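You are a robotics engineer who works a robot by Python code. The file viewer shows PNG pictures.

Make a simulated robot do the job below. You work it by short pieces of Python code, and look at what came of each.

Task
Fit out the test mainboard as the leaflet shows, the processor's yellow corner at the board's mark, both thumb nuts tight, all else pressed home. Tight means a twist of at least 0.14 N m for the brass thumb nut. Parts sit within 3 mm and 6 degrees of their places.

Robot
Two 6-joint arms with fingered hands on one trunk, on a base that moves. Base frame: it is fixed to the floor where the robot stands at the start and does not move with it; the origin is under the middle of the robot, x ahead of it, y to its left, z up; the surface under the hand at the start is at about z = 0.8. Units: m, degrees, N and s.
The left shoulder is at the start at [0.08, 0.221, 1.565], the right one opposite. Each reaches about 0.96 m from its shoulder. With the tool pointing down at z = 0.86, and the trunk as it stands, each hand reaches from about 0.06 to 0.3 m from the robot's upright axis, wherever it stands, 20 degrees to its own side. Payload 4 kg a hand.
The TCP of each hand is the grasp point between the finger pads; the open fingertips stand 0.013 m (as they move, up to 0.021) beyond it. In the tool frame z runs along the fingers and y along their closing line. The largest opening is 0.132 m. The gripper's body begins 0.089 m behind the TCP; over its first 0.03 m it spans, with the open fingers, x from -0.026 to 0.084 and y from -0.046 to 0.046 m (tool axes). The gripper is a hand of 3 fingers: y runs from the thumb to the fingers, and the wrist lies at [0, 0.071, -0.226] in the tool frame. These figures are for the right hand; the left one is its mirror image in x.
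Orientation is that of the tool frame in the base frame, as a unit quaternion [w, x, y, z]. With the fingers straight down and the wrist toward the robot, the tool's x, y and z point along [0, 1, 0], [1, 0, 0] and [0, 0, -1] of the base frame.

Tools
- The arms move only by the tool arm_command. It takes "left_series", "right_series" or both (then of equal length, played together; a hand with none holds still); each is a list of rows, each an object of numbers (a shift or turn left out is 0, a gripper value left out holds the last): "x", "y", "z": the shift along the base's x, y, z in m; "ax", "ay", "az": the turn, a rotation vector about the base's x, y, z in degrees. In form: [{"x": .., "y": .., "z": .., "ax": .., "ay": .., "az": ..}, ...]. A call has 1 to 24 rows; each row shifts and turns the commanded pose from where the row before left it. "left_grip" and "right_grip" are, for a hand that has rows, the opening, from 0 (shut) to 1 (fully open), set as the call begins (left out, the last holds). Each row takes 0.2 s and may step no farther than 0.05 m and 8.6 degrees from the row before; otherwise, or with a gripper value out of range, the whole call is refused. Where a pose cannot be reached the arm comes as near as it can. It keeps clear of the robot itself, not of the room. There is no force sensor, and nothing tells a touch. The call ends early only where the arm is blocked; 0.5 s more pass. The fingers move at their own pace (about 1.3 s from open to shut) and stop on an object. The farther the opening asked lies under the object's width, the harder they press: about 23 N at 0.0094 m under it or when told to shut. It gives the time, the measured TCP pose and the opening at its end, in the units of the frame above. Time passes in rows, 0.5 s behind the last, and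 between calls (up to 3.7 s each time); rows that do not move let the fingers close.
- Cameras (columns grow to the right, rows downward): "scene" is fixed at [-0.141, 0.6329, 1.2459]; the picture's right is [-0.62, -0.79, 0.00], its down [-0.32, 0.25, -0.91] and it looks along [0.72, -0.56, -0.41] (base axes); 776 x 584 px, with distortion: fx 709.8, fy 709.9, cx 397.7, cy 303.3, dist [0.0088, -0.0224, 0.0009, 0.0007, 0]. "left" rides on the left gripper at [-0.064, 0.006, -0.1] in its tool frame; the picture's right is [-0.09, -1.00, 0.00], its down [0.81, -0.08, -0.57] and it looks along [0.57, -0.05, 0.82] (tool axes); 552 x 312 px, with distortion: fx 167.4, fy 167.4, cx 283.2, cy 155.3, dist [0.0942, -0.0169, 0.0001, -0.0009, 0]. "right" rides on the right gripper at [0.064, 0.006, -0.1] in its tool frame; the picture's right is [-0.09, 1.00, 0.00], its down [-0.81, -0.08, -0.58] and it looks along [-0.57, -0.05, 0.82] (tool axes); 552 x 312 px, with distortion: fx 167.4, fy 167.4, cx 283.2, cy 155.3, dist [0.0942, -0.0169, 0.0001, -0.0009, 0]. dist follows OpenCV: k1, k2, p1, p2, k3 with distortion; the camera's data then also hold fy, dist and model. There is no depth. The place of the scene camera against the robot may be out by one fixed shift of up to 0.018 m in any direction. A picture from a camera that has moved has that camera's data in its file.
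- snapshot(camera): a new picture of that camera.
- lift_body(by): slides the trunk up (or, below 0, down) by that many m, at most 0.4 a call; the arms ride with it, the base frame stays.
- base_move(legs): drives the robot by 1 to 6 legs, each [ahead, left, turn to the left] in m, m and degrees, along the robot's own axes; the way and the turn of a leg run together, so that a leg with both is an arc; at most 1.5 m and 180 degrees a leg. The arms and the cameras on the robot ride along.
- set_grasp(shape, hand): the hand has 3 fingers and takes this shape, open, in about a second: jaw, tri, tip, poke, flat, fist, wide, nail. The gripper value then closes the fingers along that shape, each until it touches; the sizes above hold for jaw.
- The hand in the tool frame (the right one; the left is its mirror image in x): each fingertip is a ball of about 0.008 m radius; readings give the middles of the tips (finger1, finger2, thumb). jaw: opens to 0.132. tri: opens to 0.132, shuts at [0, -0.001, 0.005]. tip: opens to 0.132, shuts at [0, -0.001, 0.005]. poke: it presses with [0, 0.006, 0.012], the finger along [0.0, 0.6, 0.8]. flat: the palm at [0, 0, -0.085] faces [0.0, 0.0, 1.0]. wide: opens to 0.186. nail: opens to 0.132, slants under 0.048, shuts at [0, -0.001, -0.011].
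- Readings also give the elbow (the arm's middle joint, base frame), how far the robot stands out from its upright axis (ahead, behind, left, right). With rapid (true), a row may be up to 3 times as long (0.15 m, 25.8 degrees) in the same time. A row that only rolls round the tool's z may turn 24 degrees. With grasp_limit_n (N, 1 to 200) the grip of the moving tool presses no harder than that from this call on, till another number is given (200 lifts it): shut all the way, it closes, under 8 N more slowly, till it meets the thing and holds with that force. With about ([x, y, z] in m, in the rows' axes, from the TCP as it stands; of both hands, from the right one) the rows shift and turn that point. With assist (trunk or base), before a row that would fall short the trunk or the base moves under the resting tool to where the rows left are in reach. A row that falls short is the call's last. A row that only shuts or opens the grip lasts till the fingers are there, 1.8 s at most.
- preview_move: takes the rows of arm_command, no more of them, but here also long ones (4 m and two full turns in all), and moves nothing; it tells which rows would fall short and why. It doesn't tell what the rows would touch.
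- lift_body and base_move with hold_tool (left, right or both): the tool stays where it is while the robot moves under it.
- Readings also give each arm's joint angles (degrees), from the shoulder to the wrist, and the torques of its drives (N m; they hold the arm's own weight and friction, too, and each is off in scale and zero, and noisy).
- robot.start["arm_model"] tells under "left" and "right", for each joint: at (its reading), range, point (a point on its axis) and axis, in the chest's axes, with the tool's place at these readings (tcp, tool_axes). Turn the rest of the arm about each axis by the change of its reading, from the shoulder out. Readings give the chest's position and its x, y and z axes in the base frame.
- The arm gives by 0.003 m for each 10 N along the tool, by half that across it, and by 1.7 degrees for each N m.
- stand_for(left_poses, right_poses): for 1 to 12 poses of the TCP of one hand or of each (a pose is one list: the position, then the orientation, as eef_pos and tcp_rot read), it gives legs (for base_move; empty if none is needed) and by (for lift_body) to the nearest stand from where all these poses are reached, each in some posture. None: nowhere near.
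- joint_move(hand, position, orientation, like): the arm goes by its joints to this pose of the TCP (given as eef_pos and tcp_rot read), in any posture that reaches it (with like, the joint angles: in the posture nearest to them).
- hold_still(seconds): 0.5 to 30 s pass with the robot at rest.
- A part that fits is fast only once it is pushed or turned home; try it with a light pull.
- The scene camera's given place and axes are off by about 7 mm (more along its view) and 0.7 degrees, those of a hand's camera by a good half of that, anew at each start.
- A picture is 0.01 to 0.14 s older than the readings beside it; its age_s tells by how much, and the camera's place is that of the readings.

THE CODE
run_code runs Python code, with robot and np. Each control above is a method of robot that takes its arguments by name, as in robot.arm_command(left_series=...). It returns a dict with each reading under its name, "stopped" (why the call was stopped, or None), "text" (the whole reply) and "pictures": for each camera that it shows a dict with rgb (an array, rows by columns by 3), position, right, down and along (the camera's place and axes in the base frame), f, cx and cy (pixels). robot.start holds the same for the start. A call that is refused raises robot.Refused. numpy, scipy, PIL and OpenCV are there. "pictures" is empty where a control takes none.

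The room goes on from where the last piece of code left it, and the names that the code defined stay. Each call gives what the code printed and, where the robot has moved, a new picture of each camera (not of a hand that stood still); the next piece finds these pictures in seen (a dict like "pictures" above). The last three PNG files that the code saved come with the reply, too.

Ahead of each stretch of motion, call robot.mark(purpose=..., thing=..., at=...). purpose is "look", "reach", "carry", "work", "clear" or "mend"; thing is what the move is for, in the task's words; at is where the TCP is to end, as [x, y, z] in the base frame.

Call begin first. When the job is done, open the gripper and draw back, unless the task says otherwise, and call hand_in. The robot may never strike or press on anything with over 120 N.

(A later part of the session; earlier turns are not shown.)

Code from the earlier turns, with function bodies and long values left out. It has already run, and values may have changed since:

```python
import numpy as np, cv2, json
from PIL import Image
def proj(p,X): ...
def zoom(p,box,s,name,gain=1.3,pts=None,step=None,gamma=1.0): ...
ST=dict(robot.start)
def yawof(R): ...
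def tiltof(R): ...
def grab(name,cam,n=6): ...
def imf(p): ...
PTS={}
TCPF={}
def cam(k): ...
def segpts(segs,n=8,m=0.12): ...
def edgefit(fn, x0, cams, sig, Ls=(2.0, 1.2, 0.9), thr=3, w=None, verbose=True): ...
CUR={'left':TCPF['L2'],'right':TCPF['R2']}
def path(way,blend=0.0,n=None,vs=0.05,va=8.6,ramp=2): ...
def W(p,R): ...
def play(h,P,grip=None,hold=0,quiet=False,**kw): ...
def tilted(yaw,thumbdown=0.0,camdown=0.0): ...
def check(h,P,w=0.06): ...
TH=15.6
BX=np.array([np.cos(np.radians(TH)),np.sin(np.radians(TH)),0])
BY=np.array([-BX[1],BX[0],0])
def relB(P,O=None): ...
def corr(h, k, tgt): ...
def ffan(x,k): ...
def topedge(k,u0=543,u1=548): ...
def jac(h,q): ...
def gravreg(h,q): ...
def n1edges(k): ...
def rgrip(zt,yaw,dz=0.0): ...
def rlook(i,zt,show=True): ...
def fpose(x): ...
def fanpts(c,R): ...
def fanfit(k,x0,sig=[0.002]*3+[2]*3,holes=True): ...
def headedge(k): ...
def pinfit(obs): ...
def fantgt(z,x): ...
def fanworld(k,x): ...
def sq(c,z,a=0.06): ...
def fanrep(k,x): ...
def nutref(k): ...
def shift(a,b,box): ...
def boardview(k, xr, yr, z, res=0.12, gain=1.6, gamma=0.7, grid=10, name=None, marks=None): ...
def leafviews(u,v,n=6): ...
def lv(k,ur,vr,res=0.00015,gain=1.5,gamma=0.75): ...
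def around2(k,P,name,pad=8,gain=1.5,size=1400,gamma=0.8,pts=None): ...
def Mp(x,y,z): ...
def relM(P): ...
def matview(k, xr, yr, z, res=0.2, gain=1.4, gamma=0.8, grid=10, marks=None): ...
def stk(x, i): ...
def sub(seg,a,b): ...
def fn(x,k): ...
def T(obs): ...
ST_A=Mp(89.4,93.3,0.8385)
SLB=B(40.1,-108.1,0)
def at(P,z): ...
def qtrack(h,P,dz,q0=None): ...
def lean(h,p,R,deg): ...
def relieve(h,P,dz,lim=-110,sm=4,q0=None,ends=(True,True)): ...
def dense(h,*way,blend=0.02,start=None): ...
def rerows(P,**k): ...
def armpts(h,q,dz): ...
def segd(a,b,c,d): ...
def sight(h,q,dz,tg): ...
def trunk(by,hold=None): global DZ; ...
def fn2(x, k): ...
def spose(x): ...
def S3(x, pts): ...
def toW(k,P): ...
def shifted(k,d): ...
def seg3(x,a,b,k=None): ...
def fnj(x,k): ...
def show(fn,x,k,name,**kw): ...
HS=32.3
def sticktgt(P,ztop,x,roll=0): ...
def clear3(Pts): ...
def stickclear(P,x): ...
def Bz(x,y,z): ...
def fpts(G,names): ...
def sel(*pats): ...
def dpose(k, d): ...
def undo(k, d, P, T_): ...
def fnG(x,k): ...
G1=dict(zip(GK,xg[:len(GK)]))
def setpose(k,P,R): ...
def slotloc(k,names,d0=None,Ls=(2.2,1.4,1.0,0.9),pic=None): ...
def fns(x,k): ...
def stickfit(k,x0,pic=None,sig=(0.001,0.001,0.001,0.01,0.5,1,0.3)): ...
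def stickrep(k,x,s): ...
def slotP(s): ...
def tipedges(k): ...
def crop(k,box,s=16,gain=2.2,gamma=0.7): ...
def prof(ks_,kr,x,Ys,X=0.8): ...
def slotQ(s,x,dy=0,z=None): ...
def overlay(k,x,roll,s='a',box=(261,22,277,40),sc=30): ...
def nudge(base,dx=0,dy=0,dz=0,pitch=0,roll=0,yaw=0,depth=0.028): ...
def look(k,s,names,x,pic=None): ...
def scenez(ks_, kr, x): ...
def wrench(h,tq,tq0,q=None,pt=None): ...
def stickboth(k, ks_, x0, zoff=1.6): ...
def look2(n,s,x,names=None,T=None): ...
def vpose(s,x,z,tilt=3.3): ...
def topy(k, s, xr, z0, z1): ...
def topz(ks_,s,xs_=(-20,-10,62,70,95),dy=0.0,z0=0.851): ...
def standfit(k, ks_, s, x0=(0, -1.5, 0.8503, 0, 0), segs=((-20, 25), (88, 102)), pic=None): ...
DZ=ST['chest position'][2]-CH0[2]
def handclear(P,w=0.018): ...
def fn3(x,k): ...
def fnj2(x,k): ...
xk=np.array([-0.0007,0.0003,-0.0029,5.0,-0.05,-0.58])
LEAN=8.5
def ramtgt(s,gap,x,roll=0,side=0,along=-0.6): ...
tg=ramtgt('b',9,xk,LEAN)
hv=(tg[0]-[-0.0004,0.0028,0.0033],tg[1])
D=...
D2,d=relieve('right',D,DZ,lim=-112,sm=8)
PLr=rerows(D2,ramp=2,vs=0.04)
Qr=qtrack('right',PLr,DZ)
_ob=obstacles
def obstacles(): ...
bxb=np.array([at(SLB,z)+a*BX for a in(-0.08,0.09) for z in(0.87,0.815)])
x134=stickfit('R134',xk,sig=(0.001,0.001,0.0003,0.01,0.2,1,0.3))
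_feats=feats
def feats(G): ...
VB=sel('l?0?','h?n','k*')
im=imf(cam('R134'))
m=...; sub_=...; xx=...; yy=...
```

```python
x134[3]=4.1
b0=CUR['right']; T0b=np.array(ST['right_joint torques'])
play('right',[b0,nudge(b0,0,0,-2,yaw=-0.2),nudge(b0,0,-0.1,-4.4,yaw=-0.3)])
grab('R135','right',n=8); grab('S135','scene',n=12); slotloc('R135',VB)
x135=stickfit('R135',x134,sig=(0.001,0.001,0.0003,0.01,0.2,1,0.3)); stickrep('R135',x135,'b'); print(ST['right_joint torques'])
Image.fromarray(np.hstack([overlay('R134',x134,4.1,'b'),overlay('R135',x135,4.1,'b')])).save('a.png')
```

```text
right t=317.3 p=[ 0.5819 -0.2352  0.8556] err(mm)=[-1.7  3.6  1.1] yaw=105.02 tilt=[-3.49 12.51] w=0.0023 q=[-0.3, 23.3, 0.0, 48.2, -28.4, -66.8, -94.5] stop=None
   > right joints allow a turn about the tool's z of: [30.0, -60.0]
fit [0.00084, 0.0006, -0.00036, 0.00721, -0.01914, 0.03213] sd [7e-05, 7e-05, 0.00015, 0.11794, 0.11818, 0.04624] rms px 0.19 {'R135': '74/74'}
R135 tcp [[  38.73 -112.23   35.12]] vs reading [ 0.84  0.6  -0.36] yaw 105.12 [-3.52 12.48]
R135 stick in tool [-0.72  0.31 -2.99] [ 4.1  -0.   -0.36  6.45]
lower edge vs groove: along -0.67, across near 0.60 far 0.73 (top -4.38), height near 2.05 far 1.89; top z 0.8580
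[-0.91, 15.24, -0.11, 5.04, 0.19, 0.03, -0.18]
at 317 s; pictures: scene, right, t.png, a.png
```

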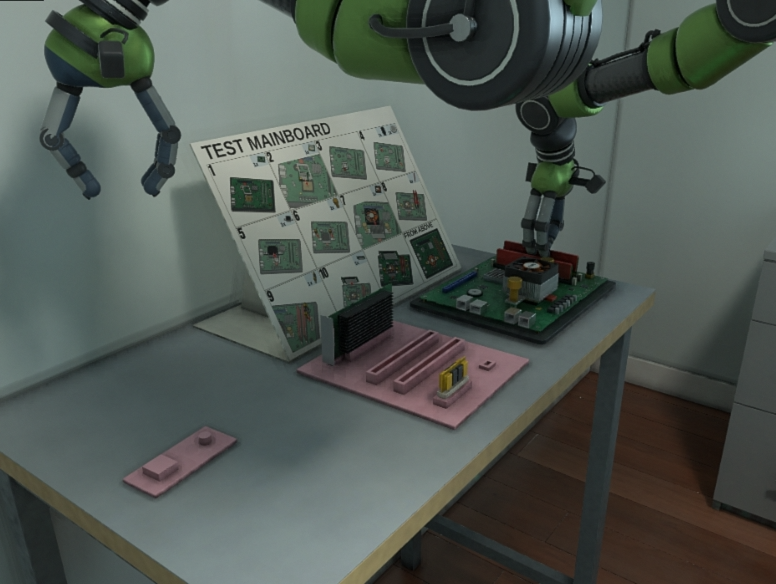

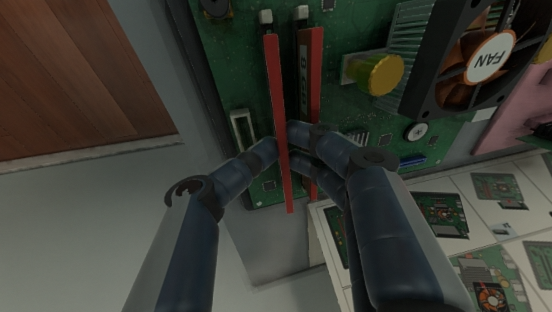

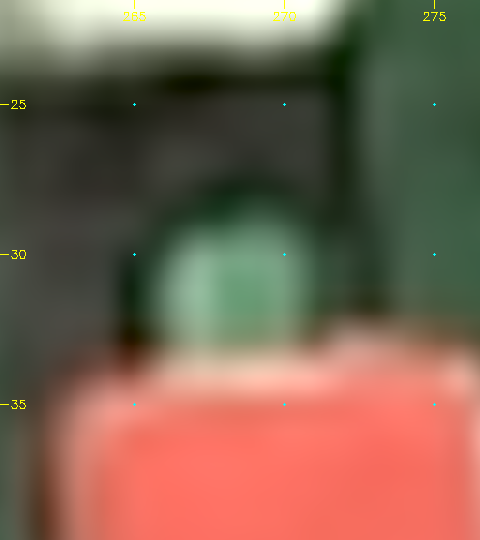

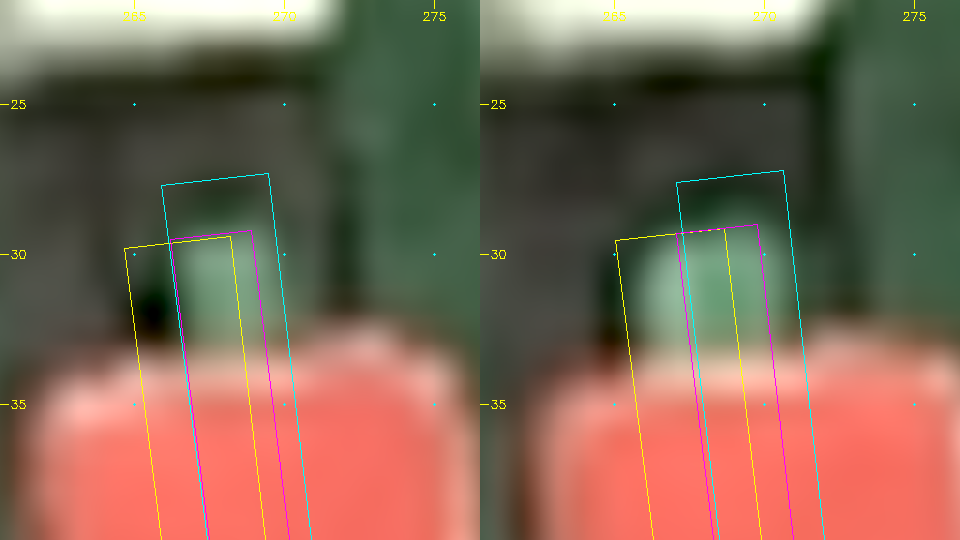

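```python
T0=np.array(ST['right_joint torques']); print(T0b,T0)
robot.mark(purpose='work',thing='RAM stick',at=at(SLB,0.85).round(4).tolist())
b0=CUR['right']
play('right',[b0]+[nudge(b0,-0.15*max(0,d-2),-0.08*d,-d) for d in(1.5,4,7,9.5)],grip=0.0,grasp_limit_n=20)
x135[3]=5.8
x136=look2(136,'b',x135,VB)
zoom(R136,(180,0,360,230),6,'a.png',gain=1.7,gamma=0.75); around2('S136',bxb,'b.png',gain=1.7,gamma=0.8)
```

```text
[ 0.57 16.78  0.21  5.38 -0.35  0.19 -0.12] [-0.91 15.24 -0.11  5.04  0.19  0.03 -0.18]
right t=318.3 p=[ 0.5832 -0.2361  0.8518] err(mm)=[0.5 3.7 6.8] yaw=105.02 tilt=[-3.49 12.51] w=0.0023 q=[0.0, 24.1, 0.0, 46.1, -28.6, -65.5, -94.1] stop=None
   > right joints allow a turn about the tool's z of: [30.0, -60.0]
fit [0.00079, -0.00027, -0.00067, 0.00183, -0.01272, 0.14446] sd [6e-05, 6e-05, 0.00014, 0.11708, 0.11652, 0.04853] rms px 0.18 {'R136': '73/74'}
R136 tcp [[  38.68 -113.36   31.55]] vs reading [ 0.79 -0.27 -0.67] yaw 105.21 [-3.47 12.51]
R136 stick in tool [-0.85  0.28 -2.91] [ 5.8  -0.7  -0.35  5.65] scene off 1.02
lower edge vs groove: along -0.17, across near -1.42 far -1.44 (top -5.52), height near -2.60 far -1.01; top z 0.8544
S136 scene: top z near 852.14 far 853.36
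hand pushes (BX,BY,UP) N [  1.   -1.1 -10.3] Nm [ 0.07 -0.08  0.04] [0.74, 11.44, -0.04, 2.24, 0.38, 0.43, -0.13]
at 318 s; pictures: scene, right, a.png, b.png
```

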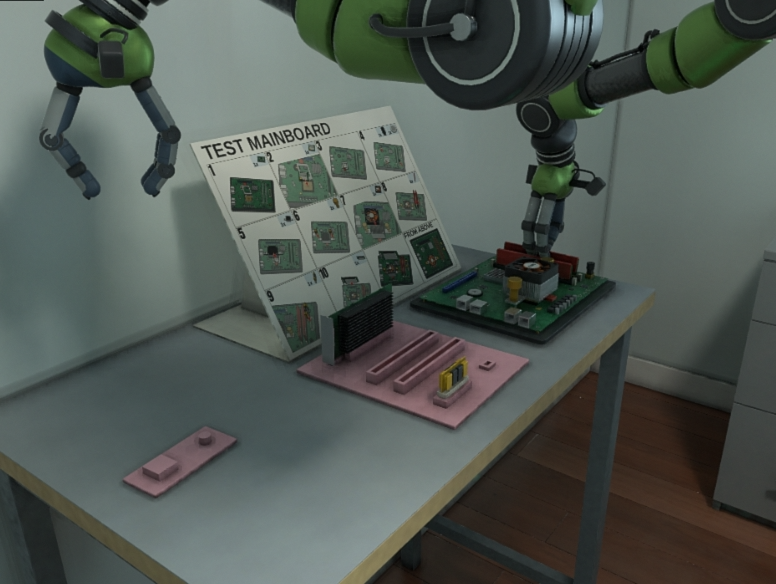

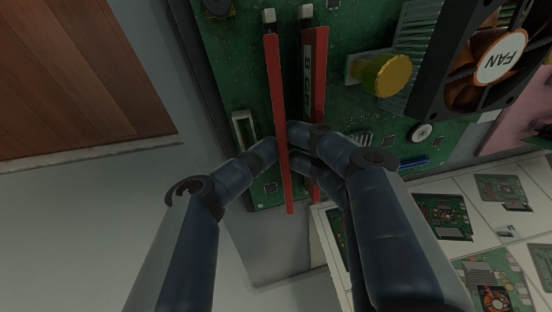

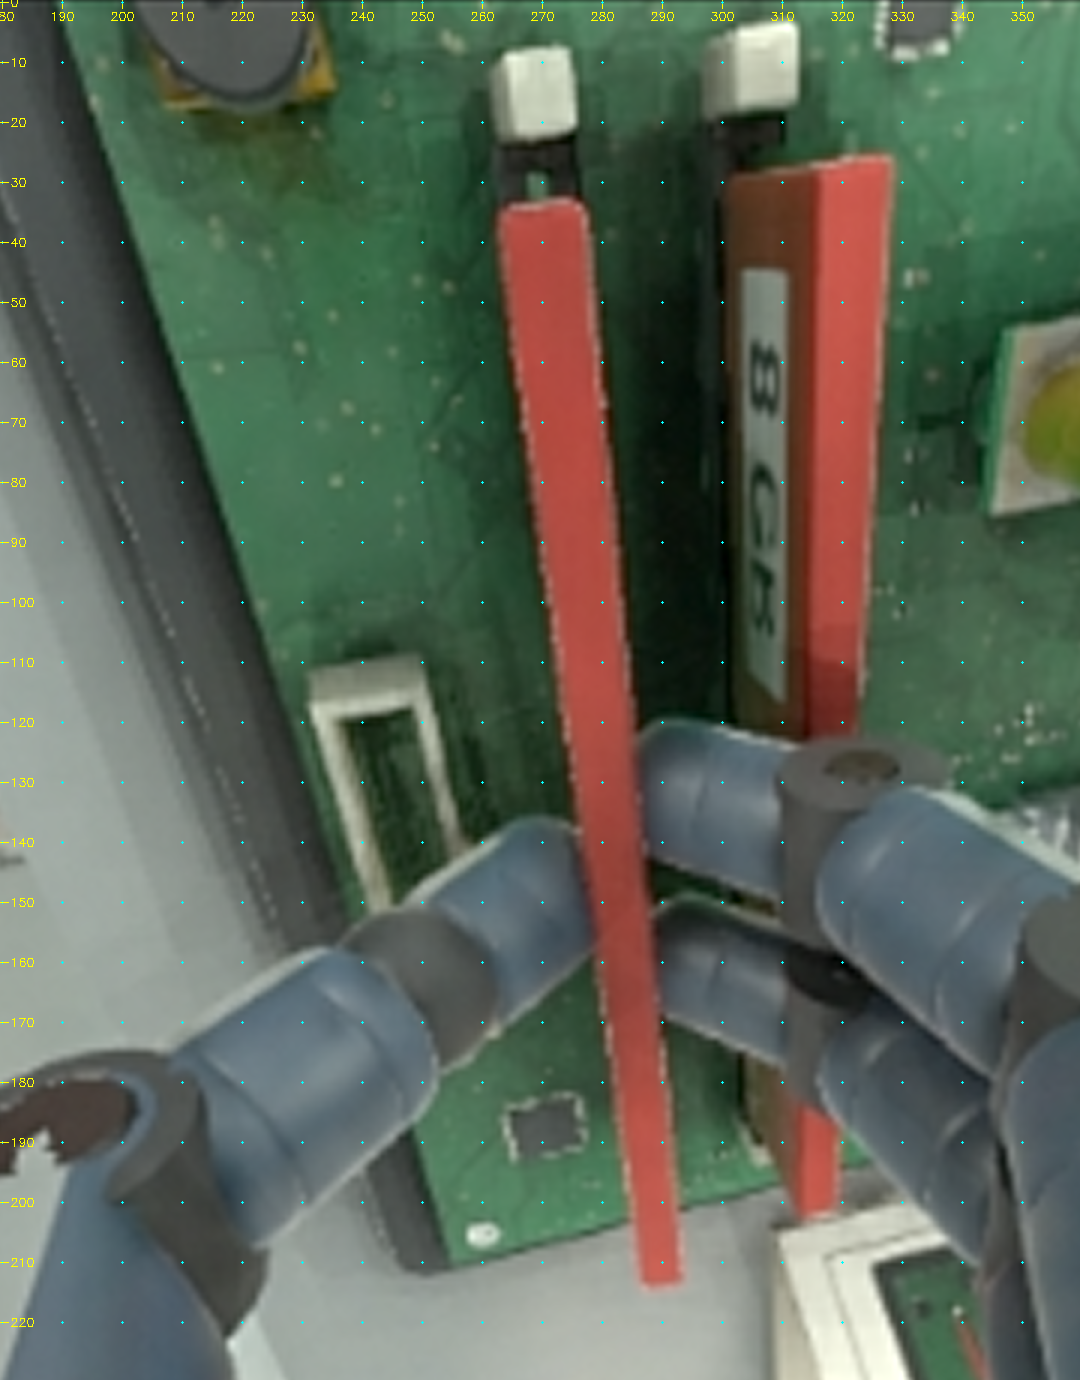

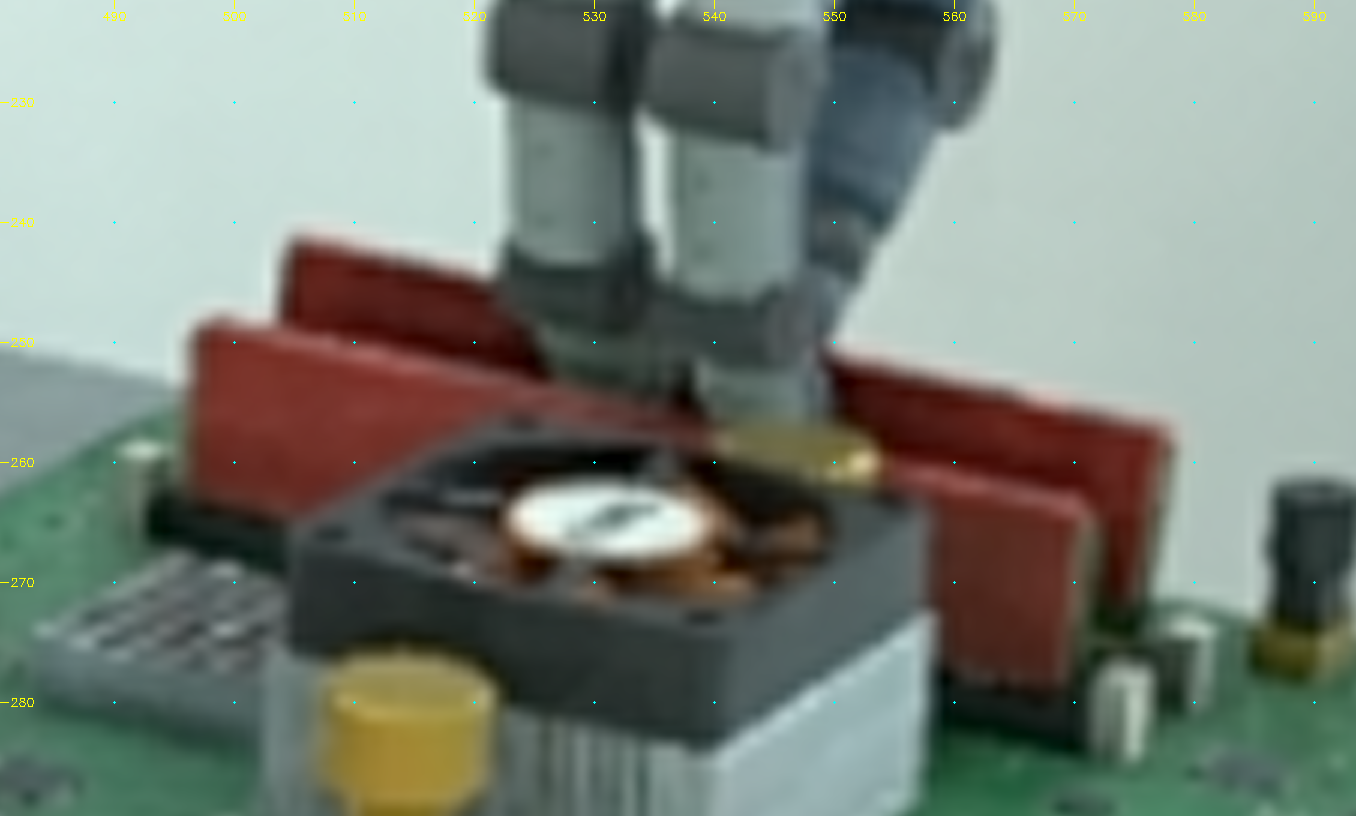

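```python
b1=CUR['right']
play('right',[b1]+[nudge(b1,-0.25*d,0.1*d,-d,0.08*d) for d in(2,5,8)],grip=0.0,grasp_limit_n=24)
x136[3]=4.0
x137=look2(137,'b',x136,VB); print(ST['right_fingertips'])
zoom(R137,(180,0,360,230),6,'a.png',gain=1.7,gamma=0.75); around2('S137',bxb,'b.png',gain=1.7,gamma=0.8)
```

```text
right t=319.3 p=[ 0.5829 -0.2354  0.846 ] err(mm)=[2.  4.1 9. ] yaw=104.98 tilt=[-3.85 12.69] w=0.0039 q=[0.0, 25.6, 0.0, 42.5, -28.9, -64.1, -93.2] stop=None
   > right joints allow a turn about the tool's z of: [20.0, -60.0]
fit [0.00076, -0.0007, -5e-05, 0.01273, -0.00144, 0.07226] sd [5e-05, 5e-05, 0.00015, 0.11784, 0.11528, 0.04908] rms px 0.22 {'R137': '74/74'}
R137 tcp [[  39.21 -113.14   26.39]] vs reading [ 0.76 -0.7  -0.05] yaw 105.08 [-3.86 12.65]
R137 stick in tool [-0.86  1.19 -3.86] [ 4.   -0.3  -0.36  5.67] scene off 1.13
lower edge vs groove: along -0.01, across near 0.57 far 0.61 (top -4.65), height near -5.62 far -5.75; top z 0.8503
S137 scene: top z near 848.55 far 848.45
hand pushes (BX,BY,UP) N [  1.7  -1.4 -18.2] Nm [ 0.05 -0.1   0.06] [0.43, 7.67, 0.24, 0.49, 0.41, 0.65, -0.04]
[[0.012, 0.0094, 0.0042], [-0.0116, 0.0098, 0.004], [0.0001, -0.0082, 0.003]]
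at 319 s; pictures: scene, right, a.png, b.png
```

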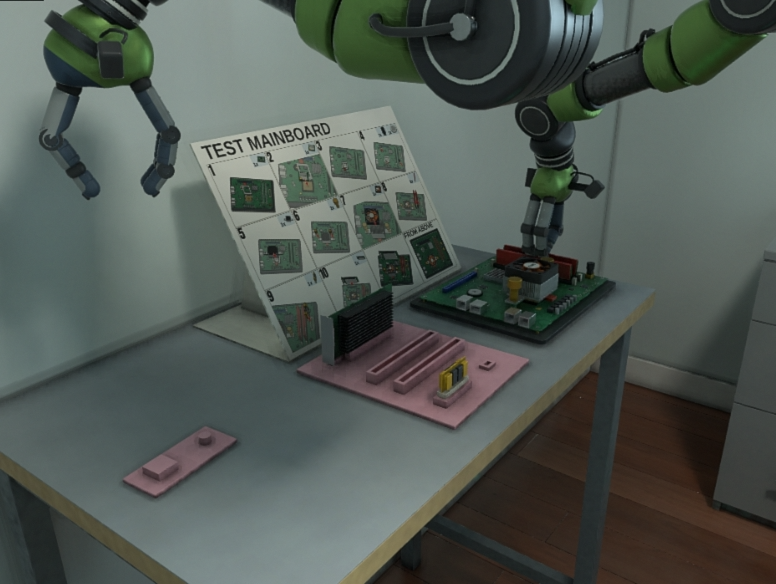

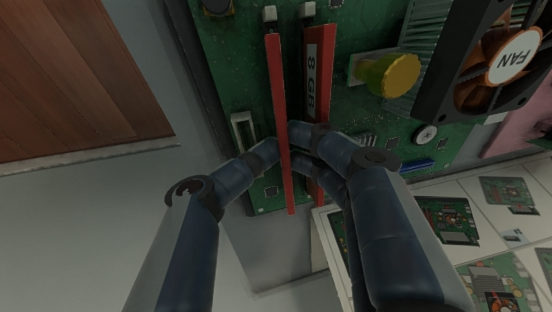

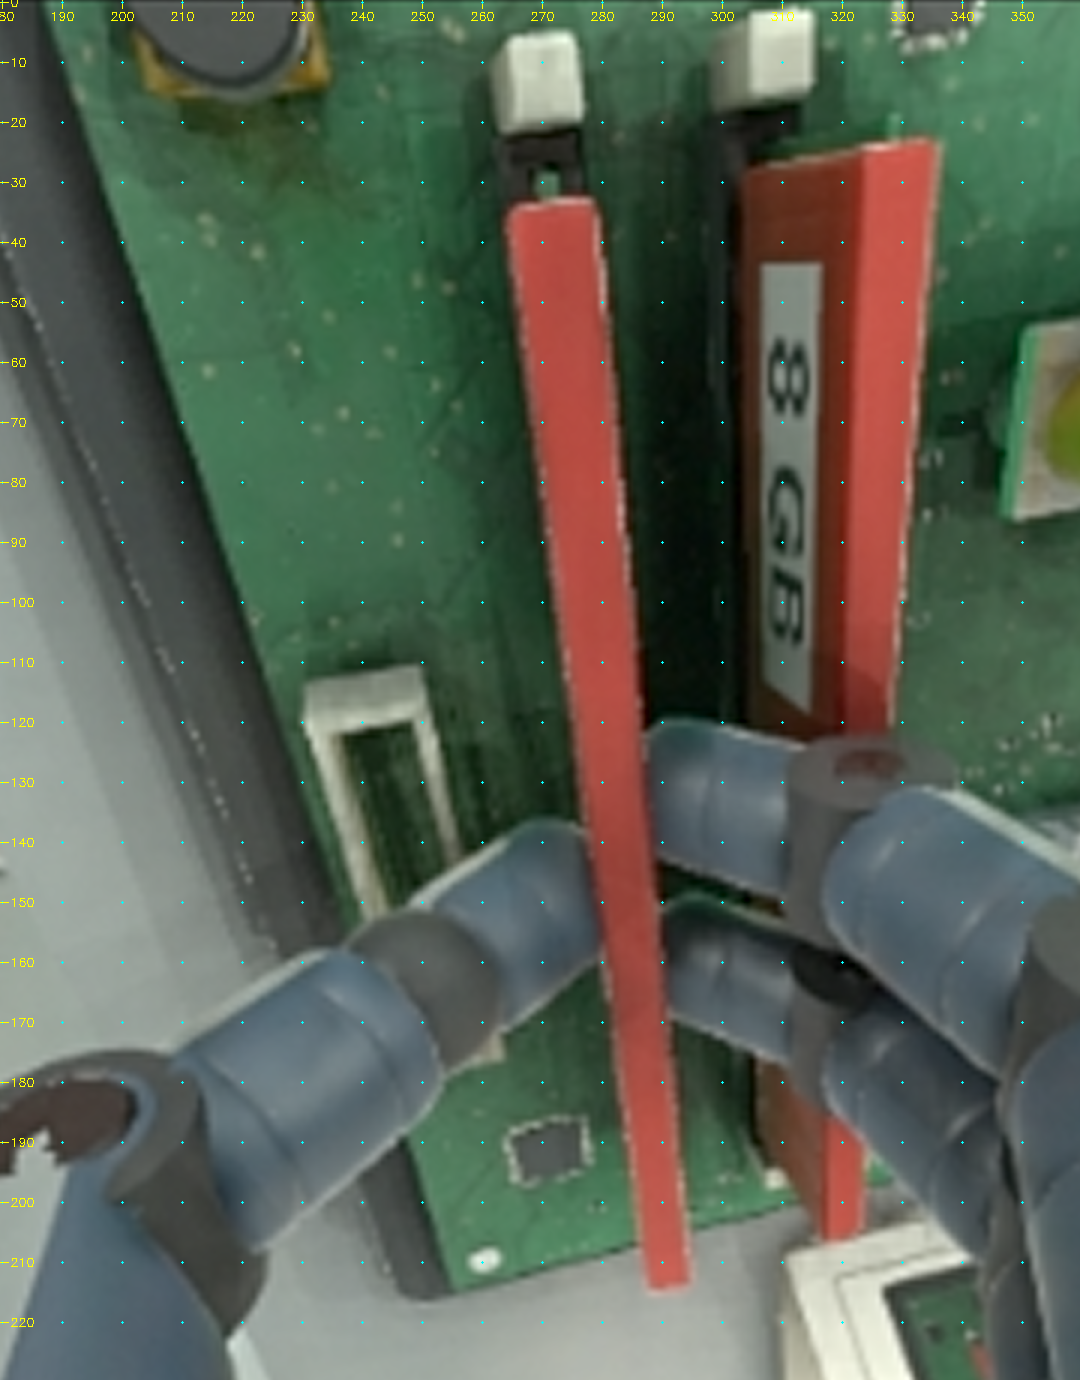

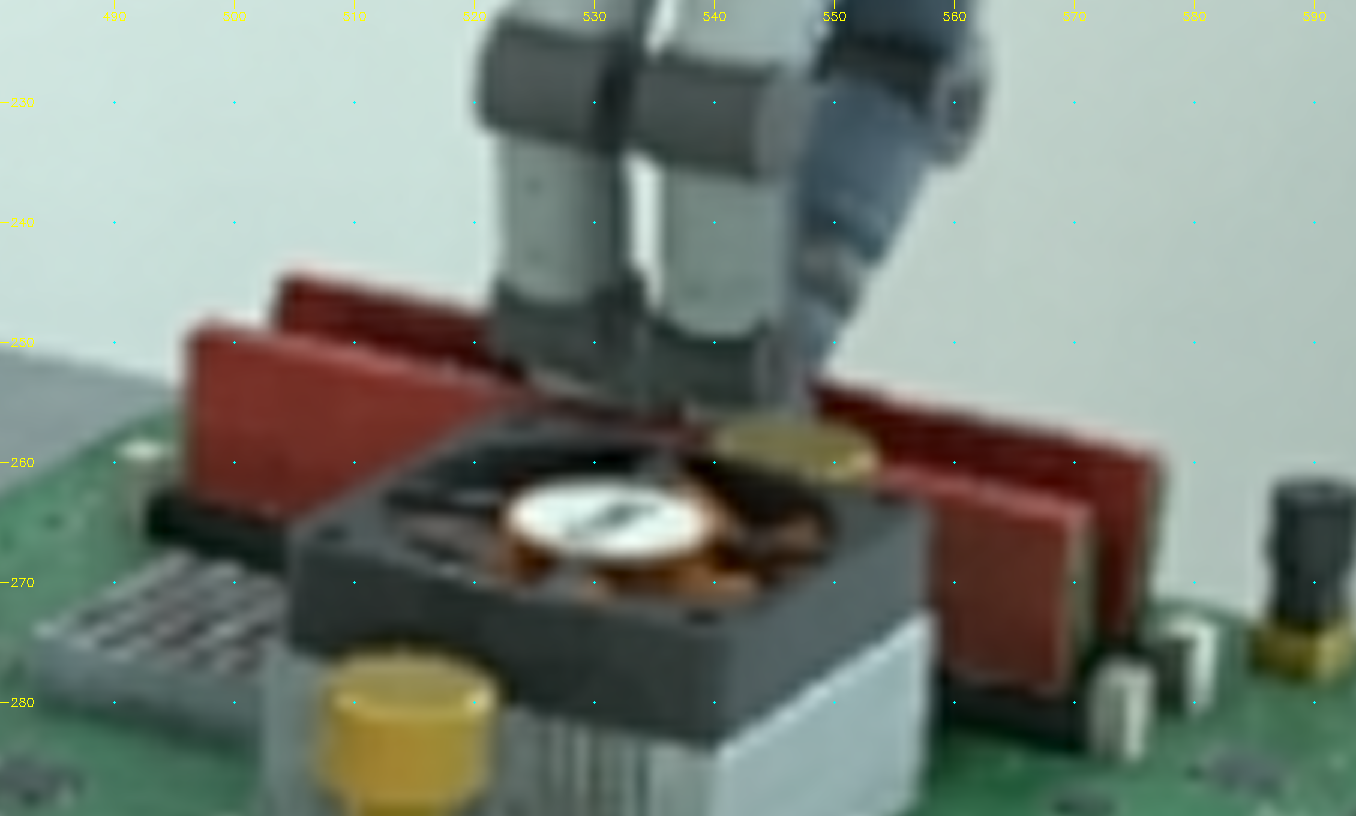

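```python
b2=CUR['right']
n0=nudge(b2,2.2,0,8.5)
play('right',[b2,nudge(b2,1,0,4.5),n0],quiet=True)
ROb=np.array([-0.0006,0.0035,0.0005])
Rv=tilted(TH+90-0.3,3.0)
hv=(at(slotQ('b',40,-4.0),0.871)-ROb,Rv)
PP=[n0,nudge(n0,0,-1.2,0.5),nudge(n0,0,-2.5,6),nudge(n0,0,-3.5,14)]
PP+=path([PP[-1],hv],n=2,ramp=1)[1:]
play('right',PP,grip=0.0095/0.132)
grab('R138','right',n=8); grab('S138','scene',n=12); slotloc('R138',sel('l?0?','h?[nlr]'))
zoom(R138,(180,0,360,230),6,'a.png',gain=1.7,gamma=0.75); around2('S138',bxb,'b.png',gain=1.7,gamma=0.8)
```

```text
right t=321.4 p=[ 0.5846 -0.2353  0.8709] err(mm)=[-0.3  3.4  0.4] yaw=105.76 tilt=[-0.7   2.56] w=0.0090 q=[-5.0, 20.5, 0.0, 54.1, -39.0, -71.2, -88.8] stop=None
   > right joints allow a turn about the tool's z of: [50.0, -60.0]
fit [0.00042, -5e-05, -0.00042, -0.00769, -0.01029, 0.0143] sd [0.0001, 0.0001, 0.00017, 0.11881, 0.11774, 0.04696] rms px 0.18 {'R138': '70/74'}
R138 tcp [[  40.17 -112.48   51.  ]] vs reading [ 0.42 -0.05 -0.42] yaw 105.76 [-0.7   2.54]
at 321 s; pictures: scene, right, a.png, b.png
```

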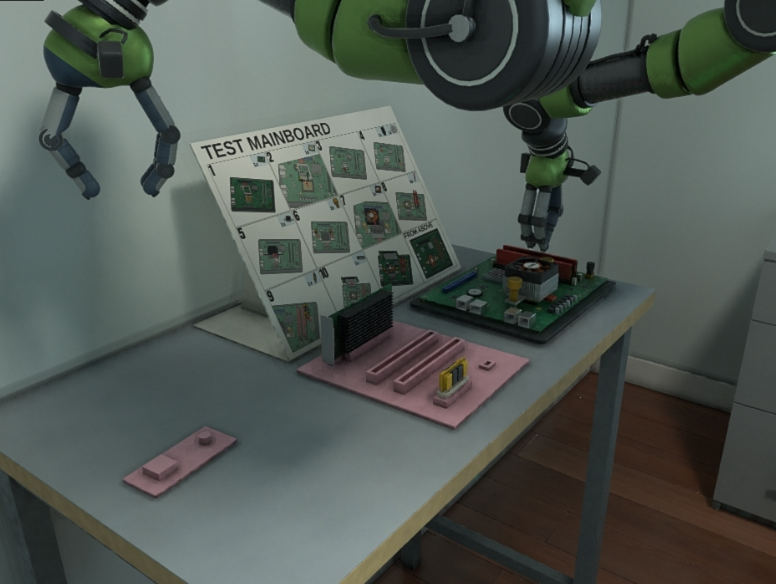

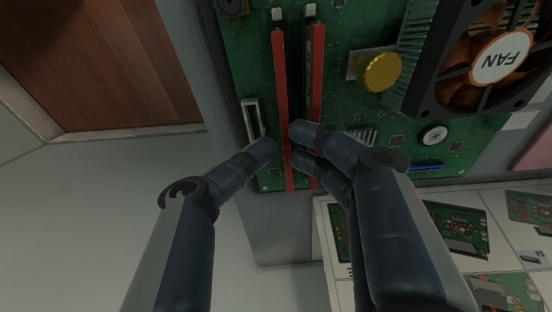

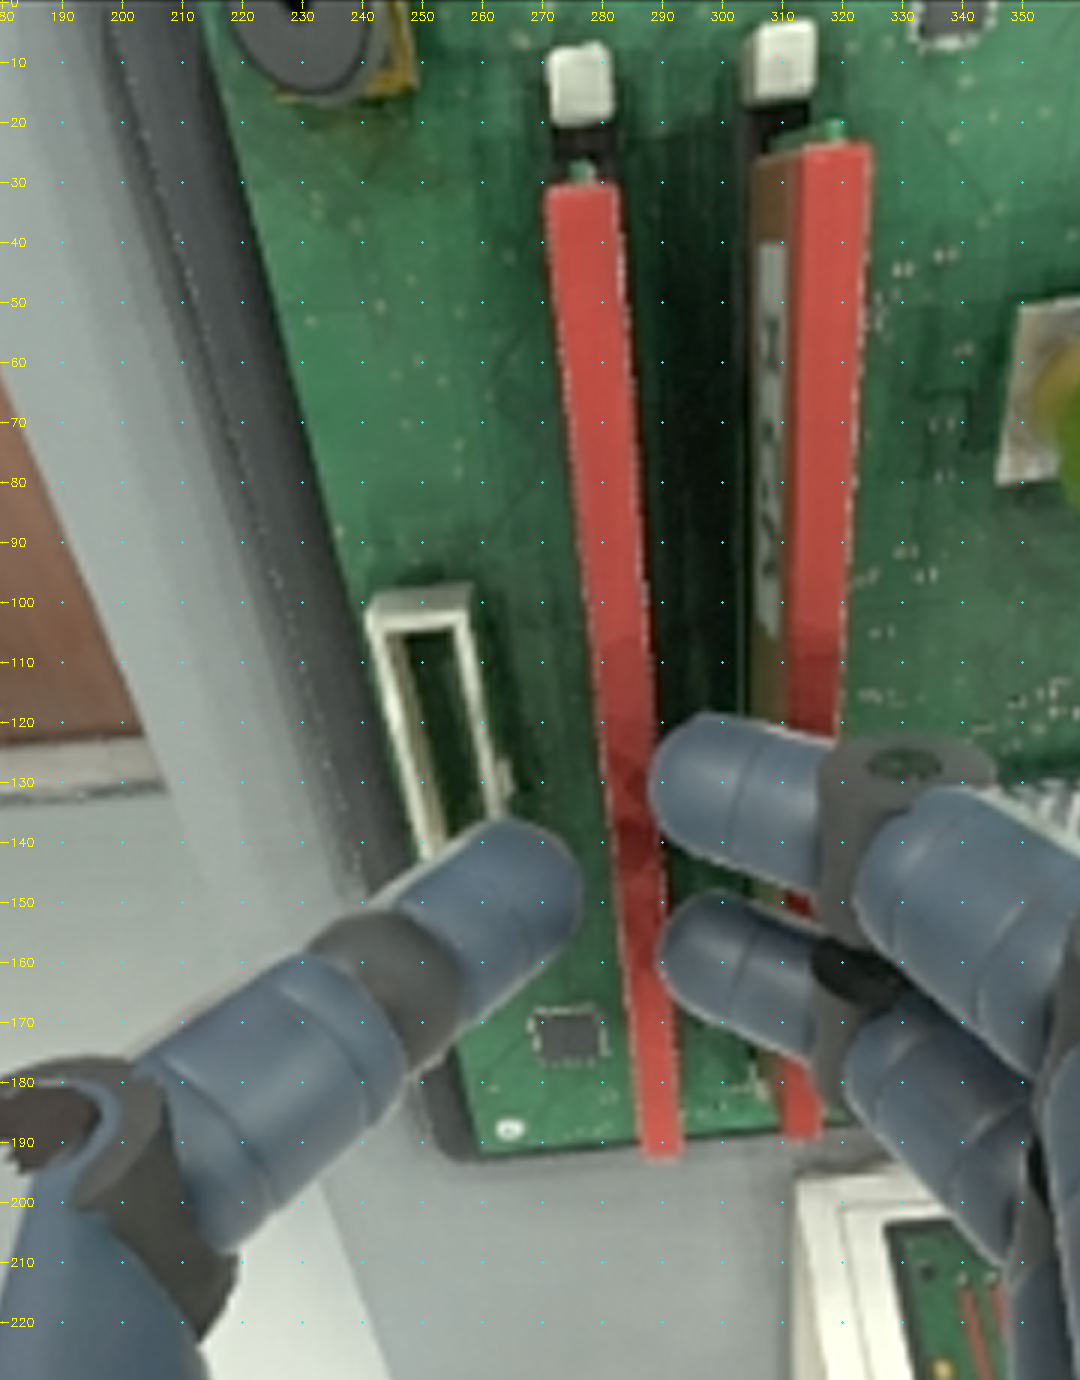

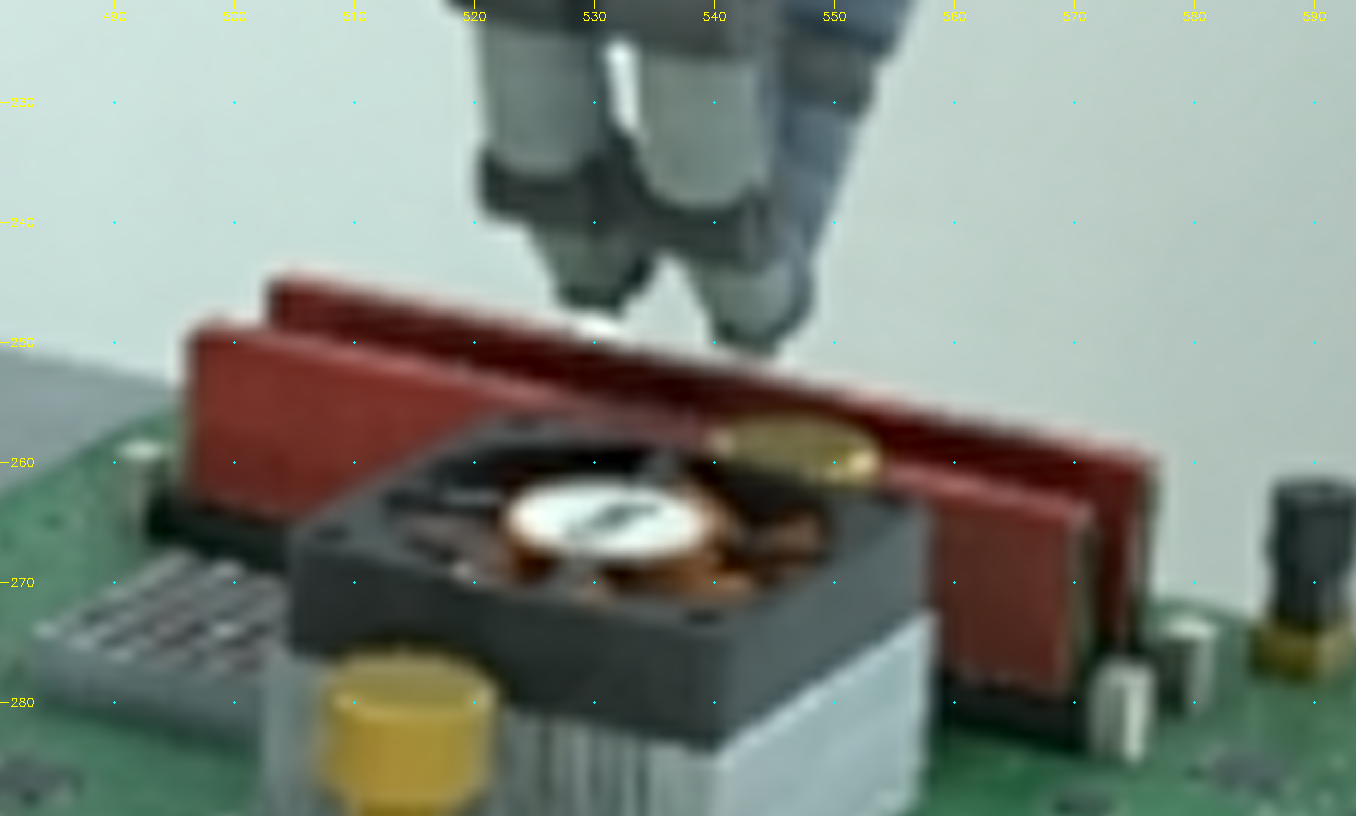

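```python
def standfit2(k,s,x0,edges=(-1,1),segs=((-20,15),(75,102)),pic=None):
    def Q(x,u,v,z=0): return slotQ(s,40.05+x[0]+u,x[1]+v+np.radians(x[4])*u,x[2]+np.radians(x[3])*u*1e-3+z*1e-3)
    def fn(x,kk):
        P,T_=segpts([(Q(x,a-40,e*3.2,-0.3),Q(x,b-40,e*3.2,-0.3)) for a,b in segs for e in edges],n=12,m=0.02)
        P2,T2=segpts([(Q(x,u,-3,-0.2),Q(x,u,3,-0.2)) for u in(-64.5,64.5)],n=6,m=0.2); return np.vstack([P,P2]),np.vstack([T_,T2])
    x=edgefit(fn,x0,{k:cam(k)},[2,3,0.002,0.1,1],Ls=(2.5,1.6,1.0),w=np.array([1,-1,0.]),verbose=False)
    print(s,'along %.2f sideways %.2f top z %.4f yaw %.2f'%(x[0],x[1],x[2],x[4]))
    if pic: P=fn(x,k)[0]; around2(k,P,pic,pts=P,pad=16)
    return x
xb=standfit2('R138','b',(-0.3,-2,0.8503,0,0),pic='a.png'); xa=standfit2('R138','a',(-0.6,1.5,0.8502,0,0),edges=(1,),segs=((-20,15),(92,102)),pic='b.png')
topz('S138','b',xs_=(-20,-10,10,65,80,98),dy=xb[1],z0=0.849)
```

```text
b along -0.27 sideways -1.27 top z 0.8511 yaw 0.03
a along -1.03 sideways 0.90 top z 0.8506 yaw -0.09
S138 {-20: 849.39, -10: 848.8, 10: 849.13, 65: 849.3, 80: 848.92, 98: 849.23}
at 321 s; pictures: a.png, b.png
```

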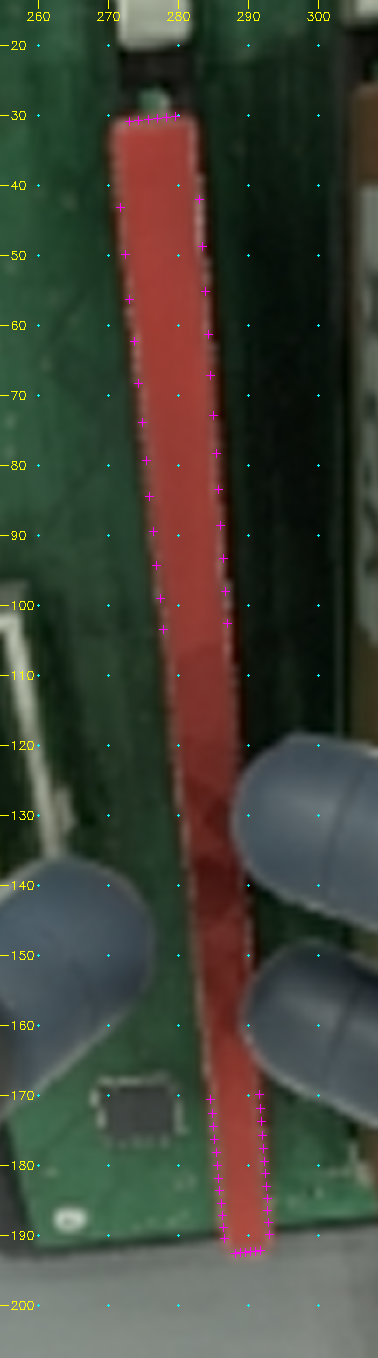

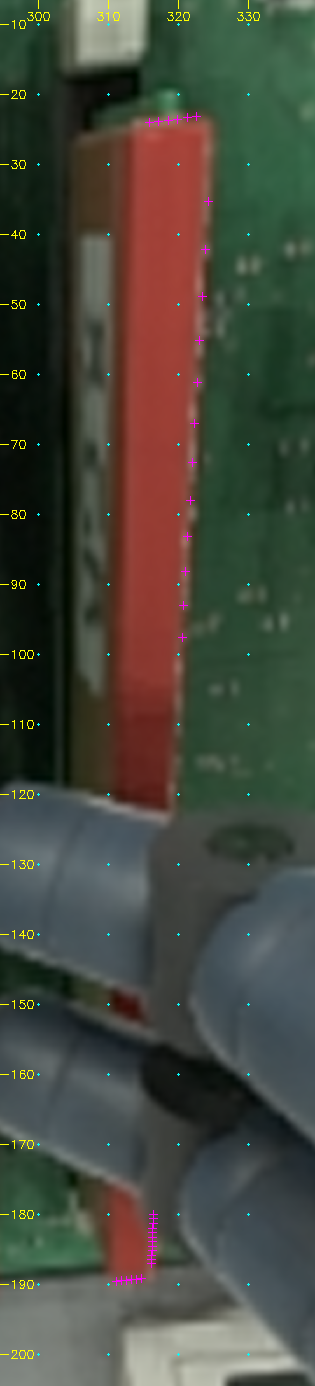

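```python
T1=np.array(ST['right_joint torques'])
c0=corr('right','R138',(at(slotQ('b',39,-0.8),0.8628),TCPF['R138'][1]))
robot.mark(purpose='work',thing='RAM stick',at=at(slotQ('b',39),0.86).round(4).tolist())
PP=[CUR['right'],nudge(c0,0,-1,7),nudge(c0,0,0,4),nudge(c0,0,0,1)]+[nudge(c0,-0.12*d,0.3-0.03*d,-d) for d in(3,7,11,15)]
play('right',PP,grip=0.0)
grab('R139','right',n=8); grab('S139','scene',n=12); slotloc('R139',VB); print(ST['right_fingertips'])
w,J=wrench('right',ST['right_joint torques'],T1); print('hand pushes (BX,BY,UP) N',w[:3].round(1),'Nm',w[3:].round(2))
xb=standfit2('R139','b',(-0.3,-0.5,0.8505,0,0),segs=((-20,15),(85,102)),pic='a.png'); topz('S139','b',xs_=(-20,-10,10,80,90,98),dy=xb[1],z0=0.849)
```

```text
right t=323.2 p=[ 0.5817 -0.2318  0.8627] err(mm)=[ 0.6  4.5 15.3] yaw=105.77 tilt=[-0.2   2.29] w=0.0000 q=[-5.4, 21.9, 0.0, 49.7, -39.9, -69.0, -86.2] stop=None
   > right joints allow a turn about the tool's z of: [30.0, -60.0]
fit [0.00032, 0.00011, -0.00101, 0.01434, -0.00759, 0.01623] sd [8e-05, 8e-05, 0.00016, 0.11977, 0.11672, 0.04616] rms px 0.15 {'R139': '74/74'}
R139 tcp [[  38.84 -108.31   41.65]] vs reading [ 0.32  0.11 -1.01] yaw 105.78 [-0.27  2.25]
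[[0.0113, 0.0012, 0.0016], [-0.0123, -0.0004, 0.0029], [0.001, -0.0022, 0.0013]]
hand pushes (BX,BY,UP) N [  6.5   0.7 -30.4] Nm [0.08 0.01 0.21]
b along -0.30 sideways 0.43 top z 0.8499 yaw 1.43
S139 {-20: 849.98, -10: 850.05, 10: 849.65, 80: 849.75, 90: 849.94, 98: 849.44}
at 323 s; pictures: scene, right, a.png
```

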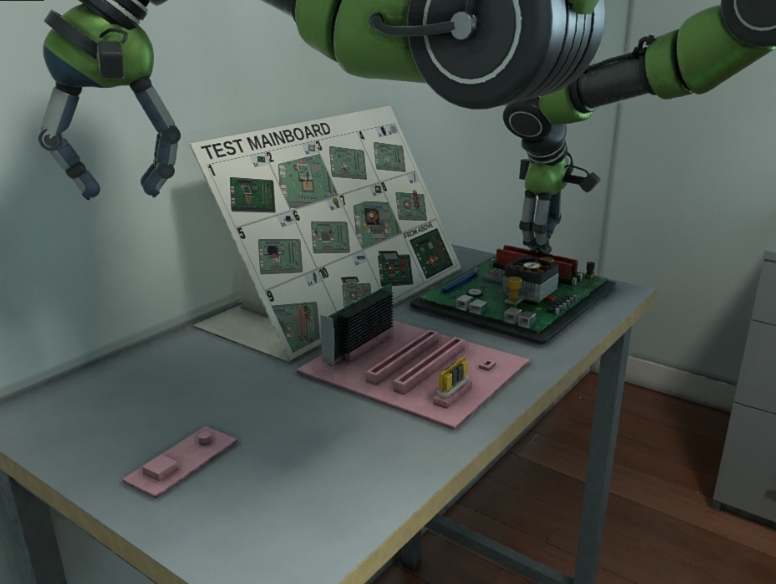

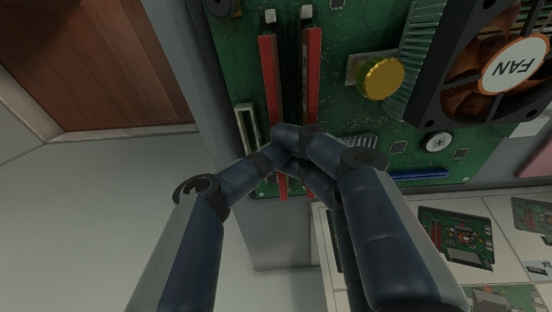

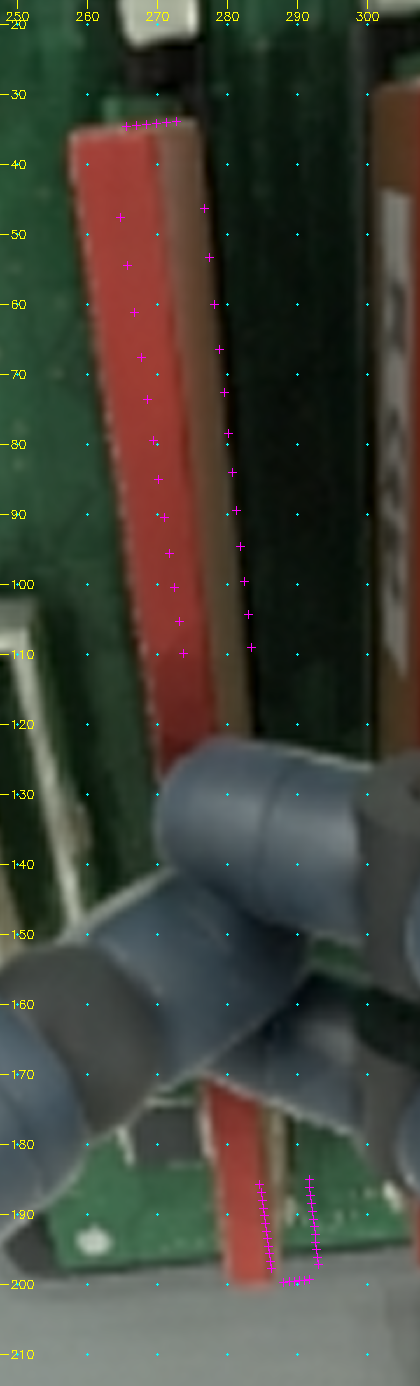

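```python
boxm=np.array([Mp(x,y,z) for x in(28,52) for y in(92,160) for z in(0.803,0.848)])
around2('R131',boxm,'a.png',pad=3,size=1100); around2('R130',boxm,'b.png',pad=3,size=1100); around2('S138',boxm,'c.png',pad=3,size=1100)
```

```text
at 323 s; pictures: a.png, b.png, c.png
```

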